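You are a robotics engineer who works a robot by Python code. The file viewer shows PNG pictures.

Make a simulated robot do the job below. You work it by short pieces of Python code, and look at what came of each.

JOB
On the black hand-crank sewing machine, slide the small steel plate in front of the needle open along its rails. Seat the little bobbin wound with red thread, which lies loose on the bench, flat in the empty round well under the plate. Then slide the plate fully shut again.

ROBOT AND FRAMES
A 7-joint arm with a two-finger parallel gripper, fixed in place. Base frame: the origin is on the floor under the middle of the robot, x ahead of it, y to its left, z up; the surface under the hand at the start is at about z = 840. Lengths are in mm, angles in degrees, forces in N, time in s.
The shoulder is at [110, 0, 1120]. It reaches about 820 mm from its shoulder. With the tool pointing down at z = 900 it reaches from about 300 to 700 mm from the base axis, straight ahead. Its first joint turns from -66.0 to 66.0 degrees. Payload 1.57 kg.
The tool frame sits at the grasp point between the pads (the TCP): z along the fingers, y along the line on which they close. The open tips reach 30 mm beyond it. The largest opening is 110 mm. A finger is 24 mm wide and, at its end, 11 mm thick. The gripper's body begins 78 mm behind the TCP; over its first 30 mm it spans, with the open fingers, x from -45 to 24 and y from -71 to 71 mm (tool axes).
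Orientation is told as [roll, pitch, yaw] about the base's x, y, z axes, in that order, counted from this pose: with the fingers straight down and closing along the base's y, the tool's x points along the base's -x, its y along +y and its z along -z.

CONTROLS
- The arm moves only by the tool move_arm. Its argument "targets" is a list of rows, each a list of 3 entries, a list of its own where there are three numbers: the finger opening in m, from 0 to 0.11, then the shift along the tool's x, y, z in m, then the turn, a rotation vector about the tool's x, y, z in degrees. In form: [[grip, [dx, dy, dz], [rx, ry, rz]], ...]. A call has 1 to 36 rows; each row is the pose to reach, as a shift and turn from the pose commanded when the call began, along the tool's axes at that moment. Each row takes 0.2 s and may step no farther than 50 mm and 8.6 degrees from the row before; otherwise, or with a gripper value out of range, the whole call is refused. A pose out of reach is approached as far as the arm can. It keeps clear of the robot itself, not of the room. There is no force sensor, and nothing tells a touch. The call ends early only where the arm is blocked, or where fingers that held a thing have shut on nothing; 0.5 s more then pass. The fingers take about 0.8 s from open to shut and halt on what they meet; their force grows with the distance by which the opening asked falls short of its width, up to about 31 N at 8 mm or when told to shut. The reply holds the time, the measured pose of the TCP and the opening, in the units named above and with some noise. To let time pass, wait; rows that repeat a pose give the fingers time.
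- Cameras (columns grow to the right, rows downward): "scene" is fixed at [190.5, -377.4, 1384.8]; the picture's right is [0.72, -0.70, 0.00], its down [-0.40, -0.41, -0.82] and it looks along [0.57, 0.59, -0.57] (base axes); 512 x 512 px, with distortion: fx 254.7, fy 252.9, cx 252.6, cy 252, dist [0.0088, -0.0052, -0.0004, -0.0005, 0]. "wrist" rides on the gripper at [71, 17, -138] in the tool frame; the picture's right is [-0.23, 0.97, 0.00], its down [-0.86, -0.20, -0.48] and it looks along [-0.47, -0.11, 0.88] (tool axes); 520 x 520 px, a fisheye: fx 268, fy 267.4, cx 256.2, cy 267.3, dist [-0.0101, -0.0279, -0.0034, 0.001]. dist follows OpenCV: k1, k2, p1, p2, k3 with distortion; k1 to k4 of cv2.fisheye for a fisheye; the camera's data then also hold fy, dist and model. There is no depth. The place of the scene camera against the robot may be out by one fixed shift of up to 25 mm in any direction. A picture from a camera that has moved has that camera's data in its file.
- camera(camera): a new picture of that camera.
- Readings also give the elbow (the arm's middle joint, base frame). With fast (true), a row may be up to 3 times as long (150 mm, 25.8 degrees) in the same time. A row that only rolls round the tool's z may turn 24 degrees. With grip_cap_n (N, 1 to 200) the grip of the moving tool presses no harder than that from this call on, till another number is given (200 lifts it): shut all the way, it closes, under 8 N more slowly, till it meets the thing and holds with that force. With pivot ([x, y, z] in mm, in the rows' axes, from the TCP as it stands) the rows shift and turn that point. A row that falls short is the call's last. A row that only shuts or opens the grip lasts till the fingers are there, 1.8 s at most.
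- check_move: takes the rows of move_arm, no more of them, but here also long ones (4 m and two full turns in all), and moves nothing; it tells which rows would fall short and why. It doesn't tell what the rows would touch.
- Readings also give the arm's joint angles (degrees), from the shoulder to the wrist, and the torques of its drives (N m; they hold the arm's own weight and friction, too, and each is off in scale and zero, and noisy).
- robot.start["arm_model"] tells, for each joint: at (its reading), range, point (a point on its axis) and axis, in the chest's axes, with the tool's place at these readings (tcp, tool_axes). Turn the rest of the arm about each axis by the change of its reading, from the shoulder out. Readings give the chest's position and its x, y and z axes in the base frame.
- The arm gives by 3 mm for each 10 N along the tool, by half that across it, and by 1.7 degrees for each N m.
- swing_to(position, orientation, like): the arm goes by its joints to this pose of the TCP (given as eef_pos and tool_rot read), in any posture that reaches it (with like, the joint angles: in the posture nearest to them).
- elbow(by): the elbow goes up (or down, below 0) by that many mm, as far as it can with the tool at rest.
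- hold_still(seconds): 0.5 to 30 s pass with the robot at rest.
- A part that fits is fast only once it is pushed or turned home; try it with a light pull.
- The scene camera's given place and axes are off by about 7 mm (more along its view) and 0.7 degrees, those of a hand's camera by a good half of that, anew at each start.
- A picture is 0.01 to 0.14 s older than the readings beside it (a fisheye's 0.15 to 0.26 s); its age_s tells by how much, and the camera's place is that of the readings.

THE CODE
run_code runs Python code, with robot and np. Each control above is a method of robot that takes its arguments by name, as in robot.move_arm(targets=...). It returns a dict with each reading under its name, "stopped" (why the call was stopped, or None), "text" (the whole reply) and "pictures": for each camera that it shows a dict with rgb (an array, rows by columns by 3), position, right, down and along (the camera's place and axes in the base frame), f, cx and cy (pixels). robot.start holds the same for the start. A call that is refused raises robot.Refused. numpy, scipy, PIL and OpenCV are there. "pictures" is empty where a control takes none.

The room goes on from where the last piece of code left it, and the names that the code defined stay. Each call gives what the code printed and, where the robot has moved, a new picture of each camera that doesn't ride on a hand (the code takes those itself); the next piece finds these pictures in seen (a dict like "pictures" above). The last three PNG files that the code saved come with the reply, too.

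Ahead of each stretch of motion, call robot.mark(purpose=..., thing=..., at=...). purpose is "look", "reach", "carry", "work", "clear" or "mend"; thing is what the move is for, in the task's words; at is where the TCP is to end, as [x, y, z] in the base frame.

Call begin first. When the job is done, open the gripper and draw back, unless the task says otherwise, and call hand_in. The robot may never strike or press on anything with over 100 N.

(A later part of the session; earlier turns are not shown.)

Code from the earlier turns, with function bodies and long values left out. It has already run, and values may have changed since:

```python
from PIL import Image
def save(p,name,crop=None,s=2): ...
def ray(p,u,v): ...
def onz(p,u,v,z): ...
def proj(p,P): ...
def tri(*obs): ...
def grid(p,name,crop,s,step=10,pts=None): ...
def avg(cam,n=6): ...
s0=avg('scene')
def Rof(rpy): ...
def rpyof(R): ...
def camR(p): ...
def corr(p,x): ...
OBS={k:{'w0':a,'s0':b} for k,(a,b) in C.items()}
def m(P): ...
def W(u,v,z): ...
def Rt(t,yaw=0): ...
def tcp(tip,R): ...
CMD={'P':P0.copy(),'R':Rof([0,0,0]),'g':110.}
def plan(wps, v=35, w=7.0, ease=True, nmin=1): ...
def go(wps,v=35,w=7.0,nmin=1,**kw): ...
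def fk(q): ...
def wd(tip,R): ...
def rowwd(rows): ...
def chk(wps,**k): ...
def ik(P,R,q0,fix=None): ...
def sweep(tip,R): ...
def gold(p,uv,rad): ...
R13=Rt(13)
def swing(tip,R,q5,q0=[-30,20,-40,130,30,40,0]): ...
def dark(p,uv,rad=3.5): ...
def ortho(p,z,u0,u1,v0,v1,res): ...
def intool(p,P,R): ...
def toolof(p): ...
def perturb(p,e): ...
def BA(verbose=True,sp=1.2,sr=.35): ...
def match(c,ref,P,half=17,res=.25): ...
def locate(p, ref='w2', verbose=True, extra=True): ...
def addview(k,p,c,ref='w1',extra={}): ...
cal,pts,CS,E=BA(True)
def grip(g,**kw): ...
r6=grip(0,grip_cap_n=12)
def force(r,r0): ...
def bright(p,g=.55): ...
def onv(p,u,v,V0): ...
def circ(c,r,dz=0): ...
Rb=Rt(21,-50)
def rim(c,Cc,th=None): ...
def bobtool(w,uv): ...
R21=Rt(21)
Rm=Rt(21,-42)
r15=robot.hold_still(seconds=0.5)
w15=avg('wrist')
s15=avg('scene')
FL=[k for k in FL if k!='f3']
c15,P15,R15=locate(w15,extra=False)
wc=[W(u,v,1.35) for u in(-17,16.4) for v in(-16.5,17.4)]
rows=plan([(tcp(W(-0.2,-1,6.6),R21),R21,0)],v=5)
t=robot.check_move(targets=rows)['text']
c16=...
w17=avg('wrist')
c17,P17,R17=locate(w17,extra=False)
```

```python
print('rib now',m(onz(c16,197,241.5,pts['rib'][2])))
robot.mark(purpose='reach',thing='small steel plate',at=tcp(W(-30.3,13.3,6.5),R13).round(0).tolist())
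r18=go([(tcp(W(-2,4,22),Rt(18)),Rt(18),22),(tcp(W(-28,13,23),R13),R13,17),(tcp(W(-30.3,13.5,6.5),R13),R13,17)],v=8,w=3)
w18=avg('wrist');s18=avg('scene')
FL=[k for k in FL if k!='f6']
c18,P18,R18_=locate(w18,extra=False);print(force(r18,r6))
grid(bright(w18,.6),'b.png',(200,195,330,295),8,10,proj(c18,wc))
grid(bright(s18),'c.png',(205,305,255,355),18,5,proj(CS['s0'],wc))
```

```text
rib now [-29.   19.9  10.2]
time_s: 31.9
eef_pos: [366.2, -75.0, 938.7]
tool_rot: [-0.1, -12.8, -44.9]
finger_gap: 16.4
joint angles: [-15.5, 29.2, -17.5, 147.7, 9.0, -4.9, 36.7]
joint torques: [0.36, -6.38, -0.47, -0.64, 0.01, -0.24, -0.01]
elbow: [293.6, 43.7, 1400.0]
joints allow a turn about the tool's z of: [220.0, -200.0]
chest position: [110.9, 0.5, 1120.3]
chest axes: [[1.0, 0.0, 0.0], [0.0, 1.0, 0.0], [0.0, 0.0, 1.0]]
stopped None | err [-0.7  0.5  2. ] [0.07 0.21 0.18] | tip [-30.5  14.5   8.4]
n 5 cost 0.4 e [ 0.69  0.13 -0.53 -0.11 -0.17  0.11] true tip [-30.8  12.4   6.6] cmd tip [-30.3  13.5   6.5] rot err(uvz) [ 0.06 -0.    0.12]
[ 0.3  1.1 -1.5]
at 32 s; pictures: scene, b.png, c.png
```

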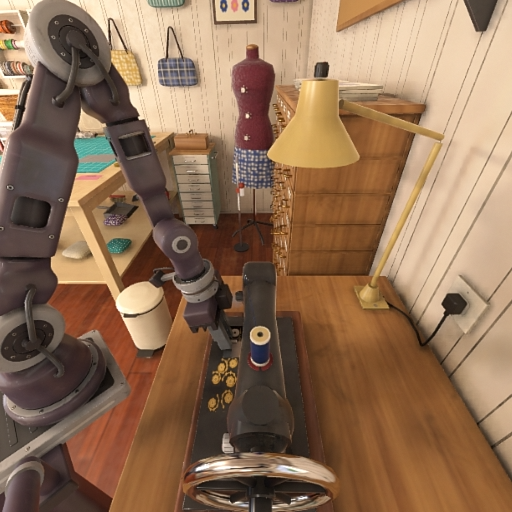

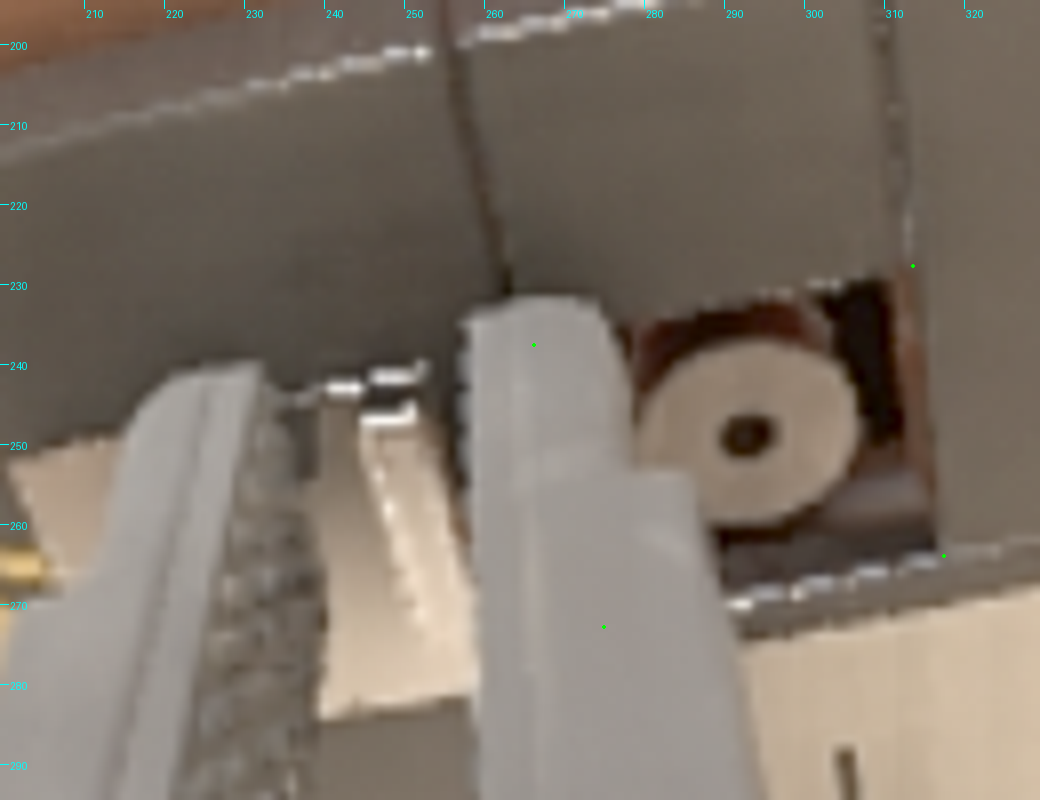

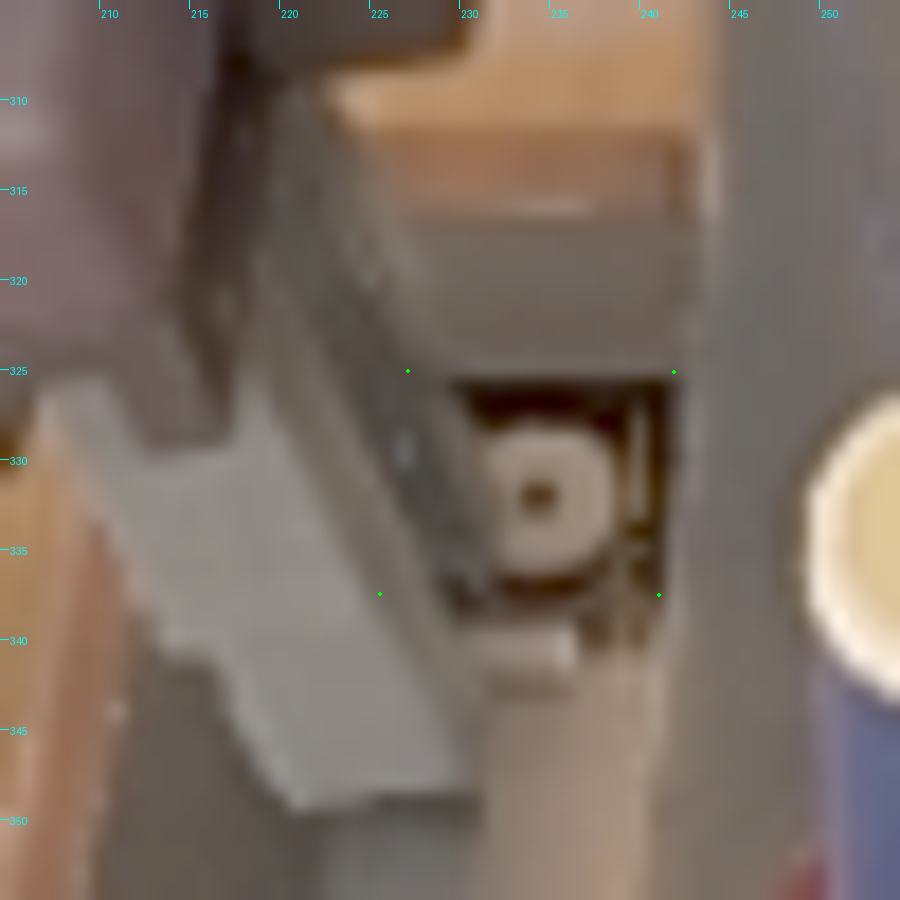

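```python
a17=dark(w17,(247.5,240.8));a18=dark(w18,(292.8,249))
X,res=tri((c17,*a17),(c18,*a18),(CS['s0'],234.4,332-.4));print(m(X),res)
X2,res=tri((c17,*a17),(c18,*a18));print(m(X2),res)
print(rim(c17,X)[1])
grid(bright(w18,.6),'b.png',(270,222,320,272),18,5,proj(c18,circ(X,10.2)+circ(X,10.2,-12)))
chk([(tcp(W(17,13.3,6.3),R13),R13,17)],v=6)
```

```text
[ 0.4  0.1 -1.8] [0.4, 0.4, 0.6]
[ 0.1 -1.1 -3.5] [0.1, 0.1]
10.326704104522896
[229, 233, 236, 240, 244, 248, 251, 255, 257]
every row is in reach
at 32 s; pictures: scene, b.png
```

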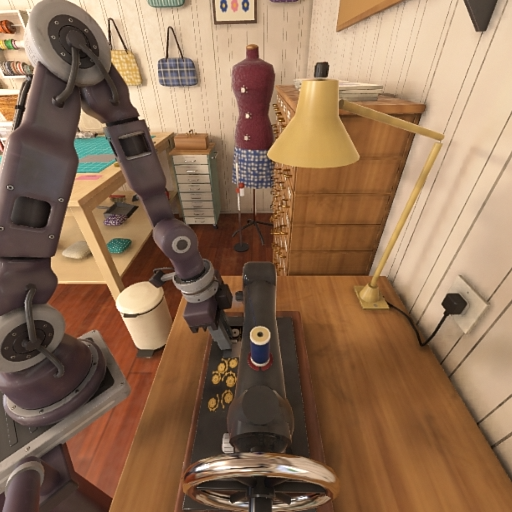

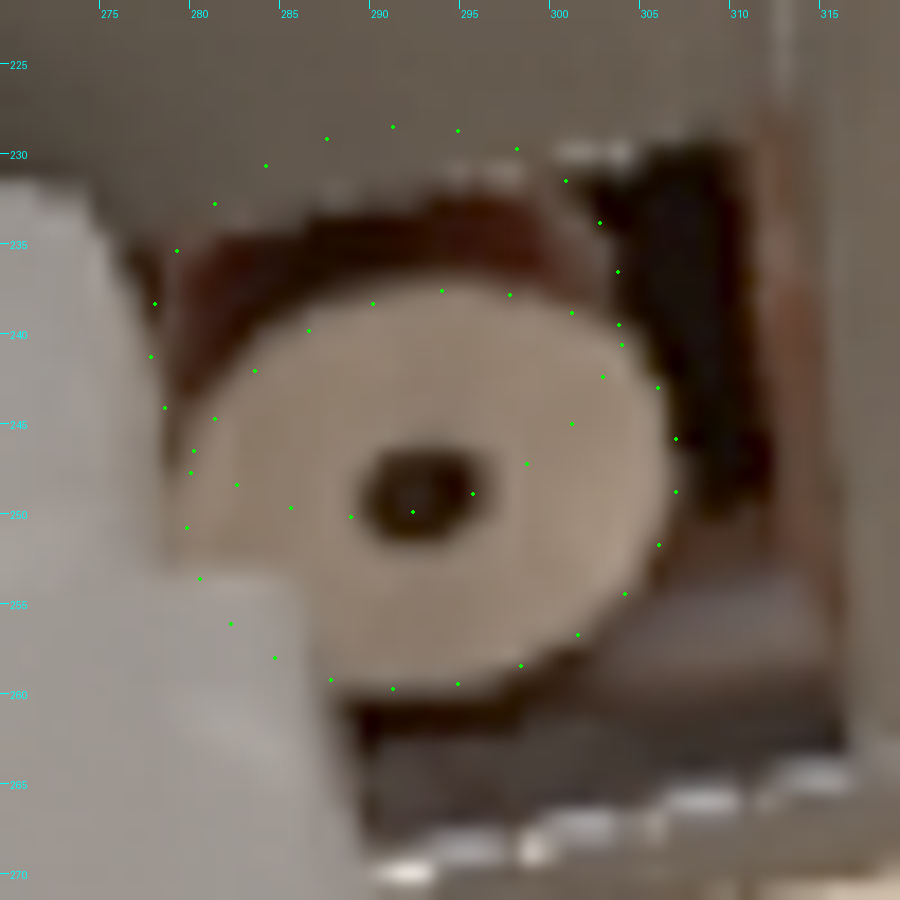

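```python
r19=grip(0,grip_cap_n=12)
if 3<r19['finger_gap']<7.5:
    robot.mark(purpose='work',thing='small steel plate',at=tcp(W(15.3,13.3,6.3),R13).round(0).tolist())
    r20=go([(tcp(W(17.5,13.3,6.3),R13),R13,0)],v=6)
    print(force(r20,r6))
    w20=avg('wrist');s20=avg('scene')
    FL=[k for k in OBS if k[0]=='f']
    c20,_,_=locate(w20,extra=False)
    grid(w20,'b.png',(170,190,300,320),8,10,proj(c20,[pts[k] for k in('rib','rail1','rail2','bed','pl1')]))
```

```text
time_s: 32.9
eef_pos: [366.4, -74.6, 938.8]
tool_rot: [0.0, -12.9, -44.9]
finger_gap: 5.6
joint angles: [-15.4, 29.1, -17.4, 147.8, 9.1, -4.9, 36.7]
joint torques: [1.29, -6.13, -1.12, 0.12, 0.01, 0.12, 0.02]
elbow: [293.6, 43.7, 1400.0]
joints allow a turn about the tool's z of: [220.0, -200.0]
chest position: [110.9, 0.5, 1120.3]
chest axes: [[1.0, 0.0, 0.0], [0.0, 1.0, 0.0], [0.0, 0.0, 1.0]]
time_s: 35.0
eef_pos: [399.5, -43.8, 937.5]
tool_rot: [-0.4, -12.9, -45.0]
finger_gap: 5.6
joint angles: [-25.5, 31.7, -21.2, 140.2, 11.9, 2.5, 41.2]
joint torques: [-1.44, -7.21, 0.98, -3.03, -0.15, -0.7, 0.08]
elbow: [289.9, 78.2, 1393.7]
joints allow a turn about the tool's z of: [200.0, -250.0]
chest position: [110.8, 0.4, 1120.3]
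chest axes: [[1.0, 0.0, 0.0001], [0.0, 1.0, 0.0001], [-0.0001, -0.0001, 1.0]]
stopped None | err [-1.4 -1.9  1. ] [-0.2   0.35  0.01] | tip [15.  13.1  7.3]
[ 6.1  1.6 -2.4]
n 8 cost 2.3 e [-0.73 -3.01  0.76  0.08 -0.29  0.21] true tip [12.7 12.2  6.5] cmd tip [17.5 13.3  6.3] rot err(uvz) [0.01 0.17 0.09]
at 35 s; pictures: scene, b.png
```

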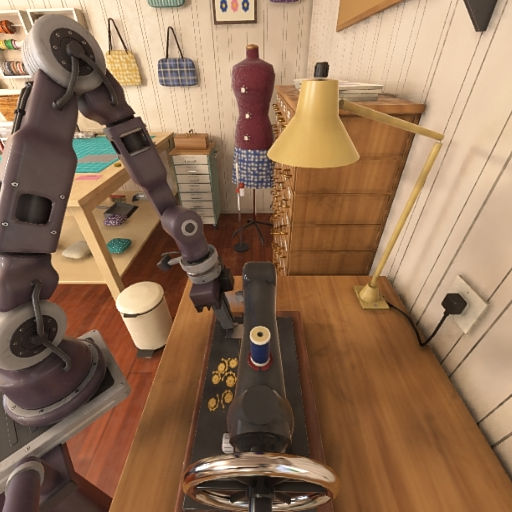

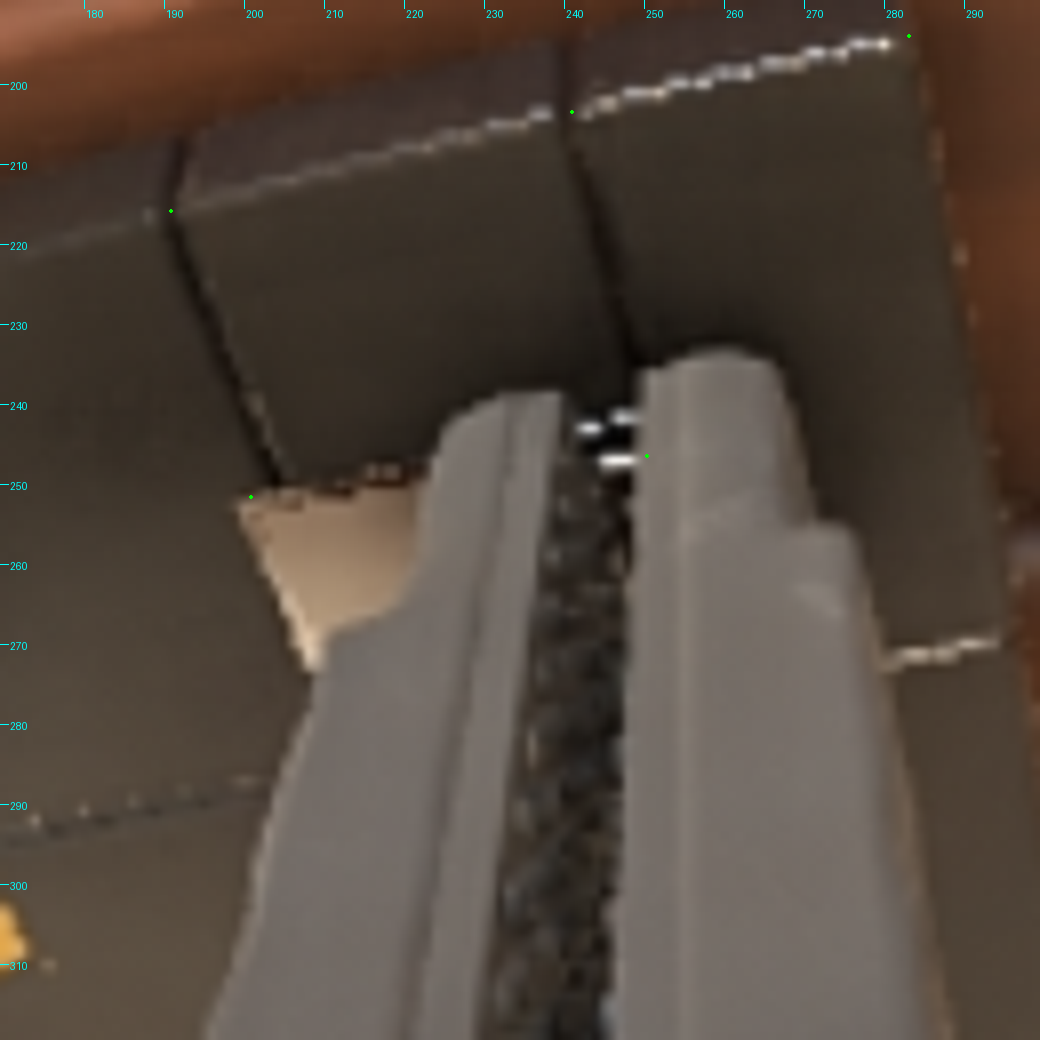

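```python
robot.mark(purpose='clear',thing='small steel plate',at=tcp(W(20,42,120),R13).round(0).tolist())
r21=grip(19)
w21=avg('wrist');c21,_,_=locate(w21,extra=False)
grid(w21,'b.png',(170,190,300,320),8,10,proj(c21,[pts[k] for k in('rib','rail1','rail2','bed','pl1')]))
ims=[ortho(c,pts['rib'][2]-901,-30,35,0,45,1/10) for c in [CS['w3'],c21]]
for im in ims: im[::8,455]=[0,255,0]
Image.fromarray(np.vstack(ims)).save('a.png')
```

```text
time_s: 35.7
eef_pos: [399.0, -41.5, 937.6]
tool_rot: [0.0, -12.9, -45.1]
finger_gap: 19.3
joint angles: [-25.2, 31.6, -20.8, 140.1, 12.0, 2.2, 41.2]
joint torques: [0.46, -6.99, -0.71, -0.92, -0.14, -0.25, -0.02]
elbow: [289.9, 78.2, 1393.7]
joints allow a turn about the tool's z of: [200.0, -250.0]
chest position: [110.9, 0.5, 1120.3]
chest axes: [[1.0, 0.0, 0.0], [0.0, 1.0, 0.0], [0.0, 0.0, 1.0]]
n 8 cost 1.0 e [ 1.55 -0.88 -0.04 -0.21 -0.18  0.19] true tip [16.3 12.6  6.9] cmd tip [17.5 13.3  6.3] rot err(uvz) [-0.04  0.02  0.08]
at 36 s; pictures: scene, b.png, a.png
```

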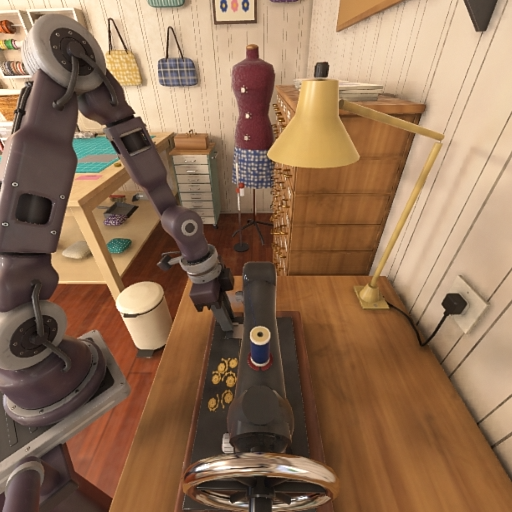

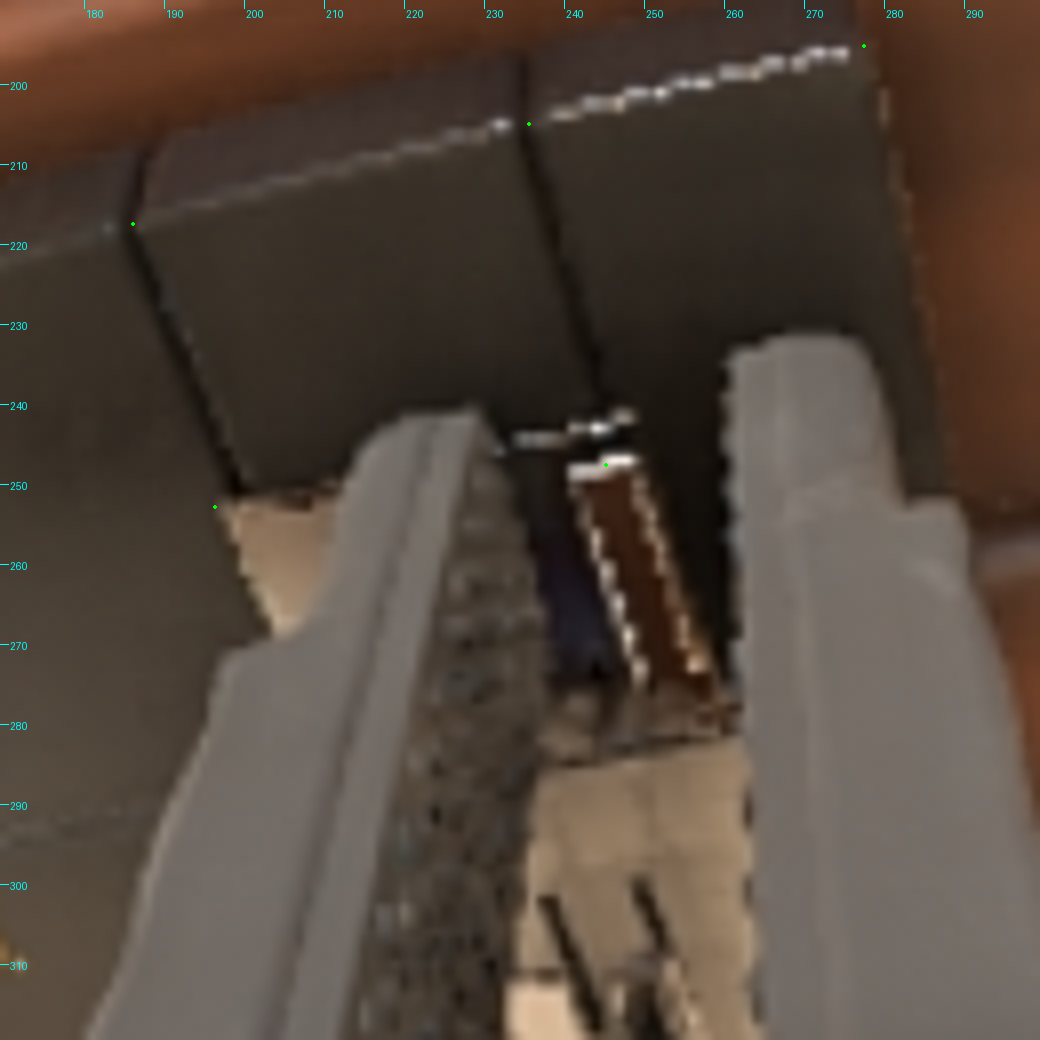

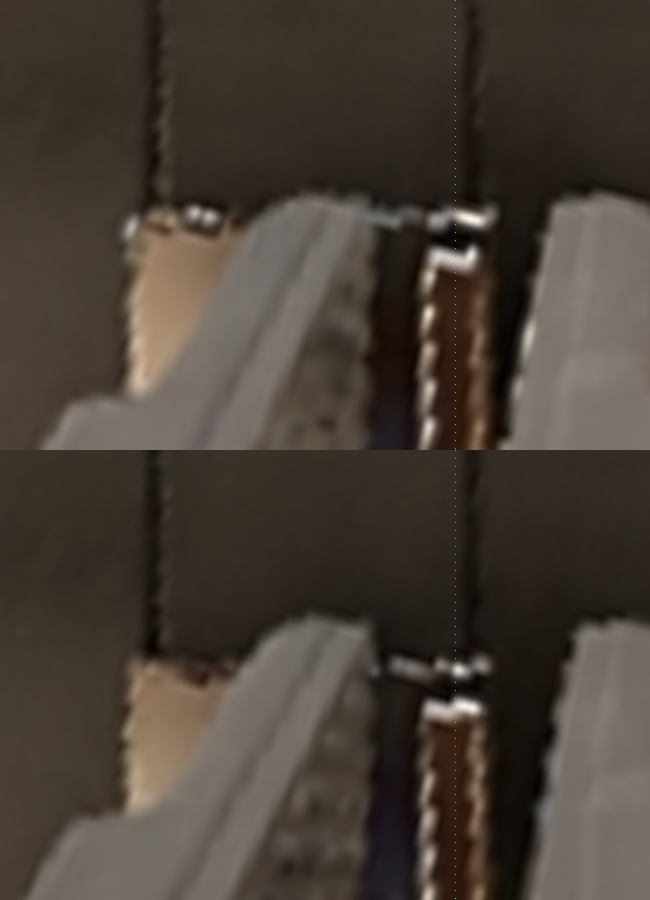

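```python
wps=[(tcp(W(17.5,19,32),R13),R13,19),(tcp(W(20,42,130),R13),R13,70)]
t=robot.check_move(targets=plan(wps,v=22))['text'];print(t)
if t.startswith('every'):
    robot.mark(purpose='clear',thing='small steel plate',at=wps[-1][0].round(0).tolist())
    go(wps,v=22)
    w22=avg('wrist');s22=avg('scene')
    save(w22,'a.png',(130,80,370,340),4)
    im=np.hstack([p['rgb'][255:395,170:310] for p in (s0,s22)])
    Image.fromarray(im).resize((1120,560),Image.LANCZOS).save('b.png')
```

```text
every row is in reach
time_s: 37.6
eef_pos: [381.4, -20.3, 1063.2]
tool_rot: [0.1, -12.8, -44.9]
finger_gap: 70.4
joint angles: [-63.1, 5.6, -51.4, 136.4, -11.5, 33.6, 66.3]
joint torques: [-0.18, -2.74, -0.26, -2.93, -0.53, -0.1, 0.05]
elbow: [151.1, 36.3, 1452.5]
joints allow a turn about the tool's z of: [100.0, -240.0]
chest position: [110.9, 0.5, 1120.3]
chest axes: [[1.0, 0.0, 0.0], [0.0, 1.0, 0.0], [0.0, 0.0, 1.0]]
stopped None | err [-1.1 -0.4  3. ] [0.21 0.07 0.22] | tip [ 19.   42.5 132.9]
at 38 s; pictures: scene, a.png, b.png
```

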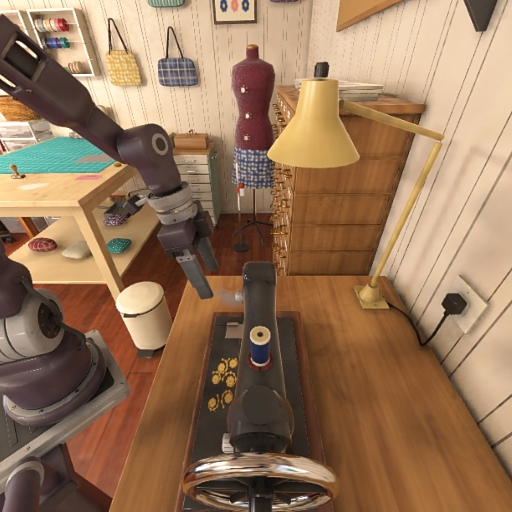

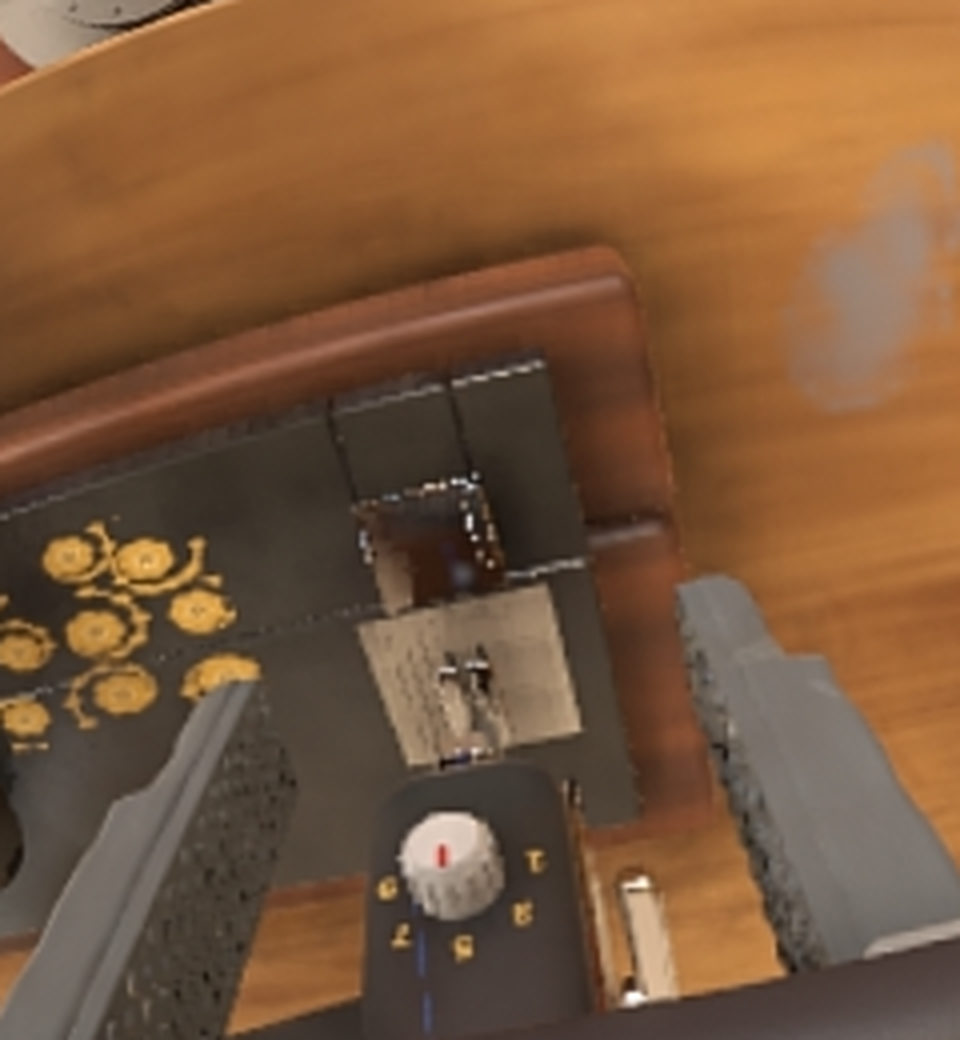

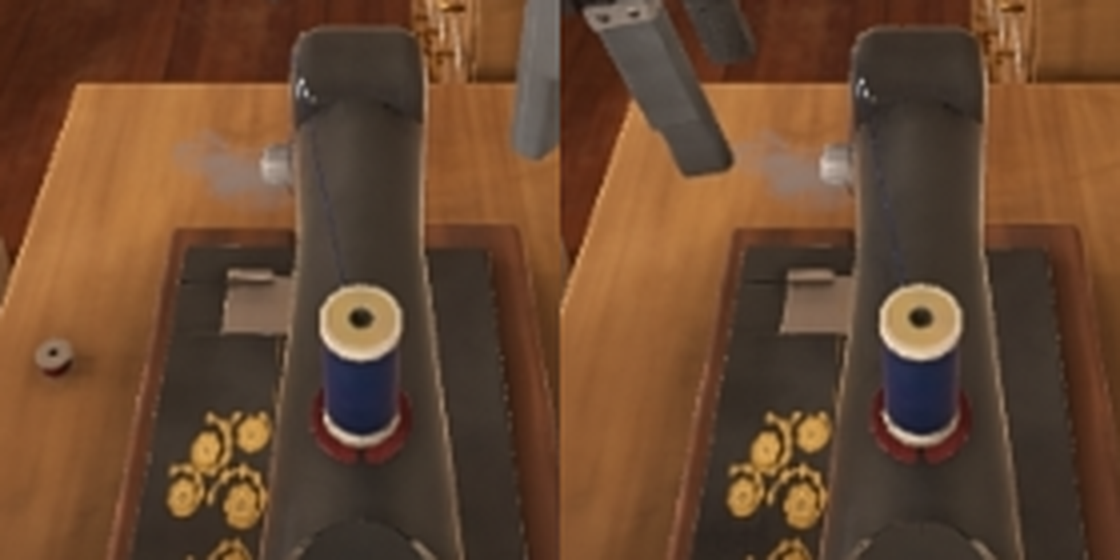

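Request:
hand_in()

```text
Handed in.
```

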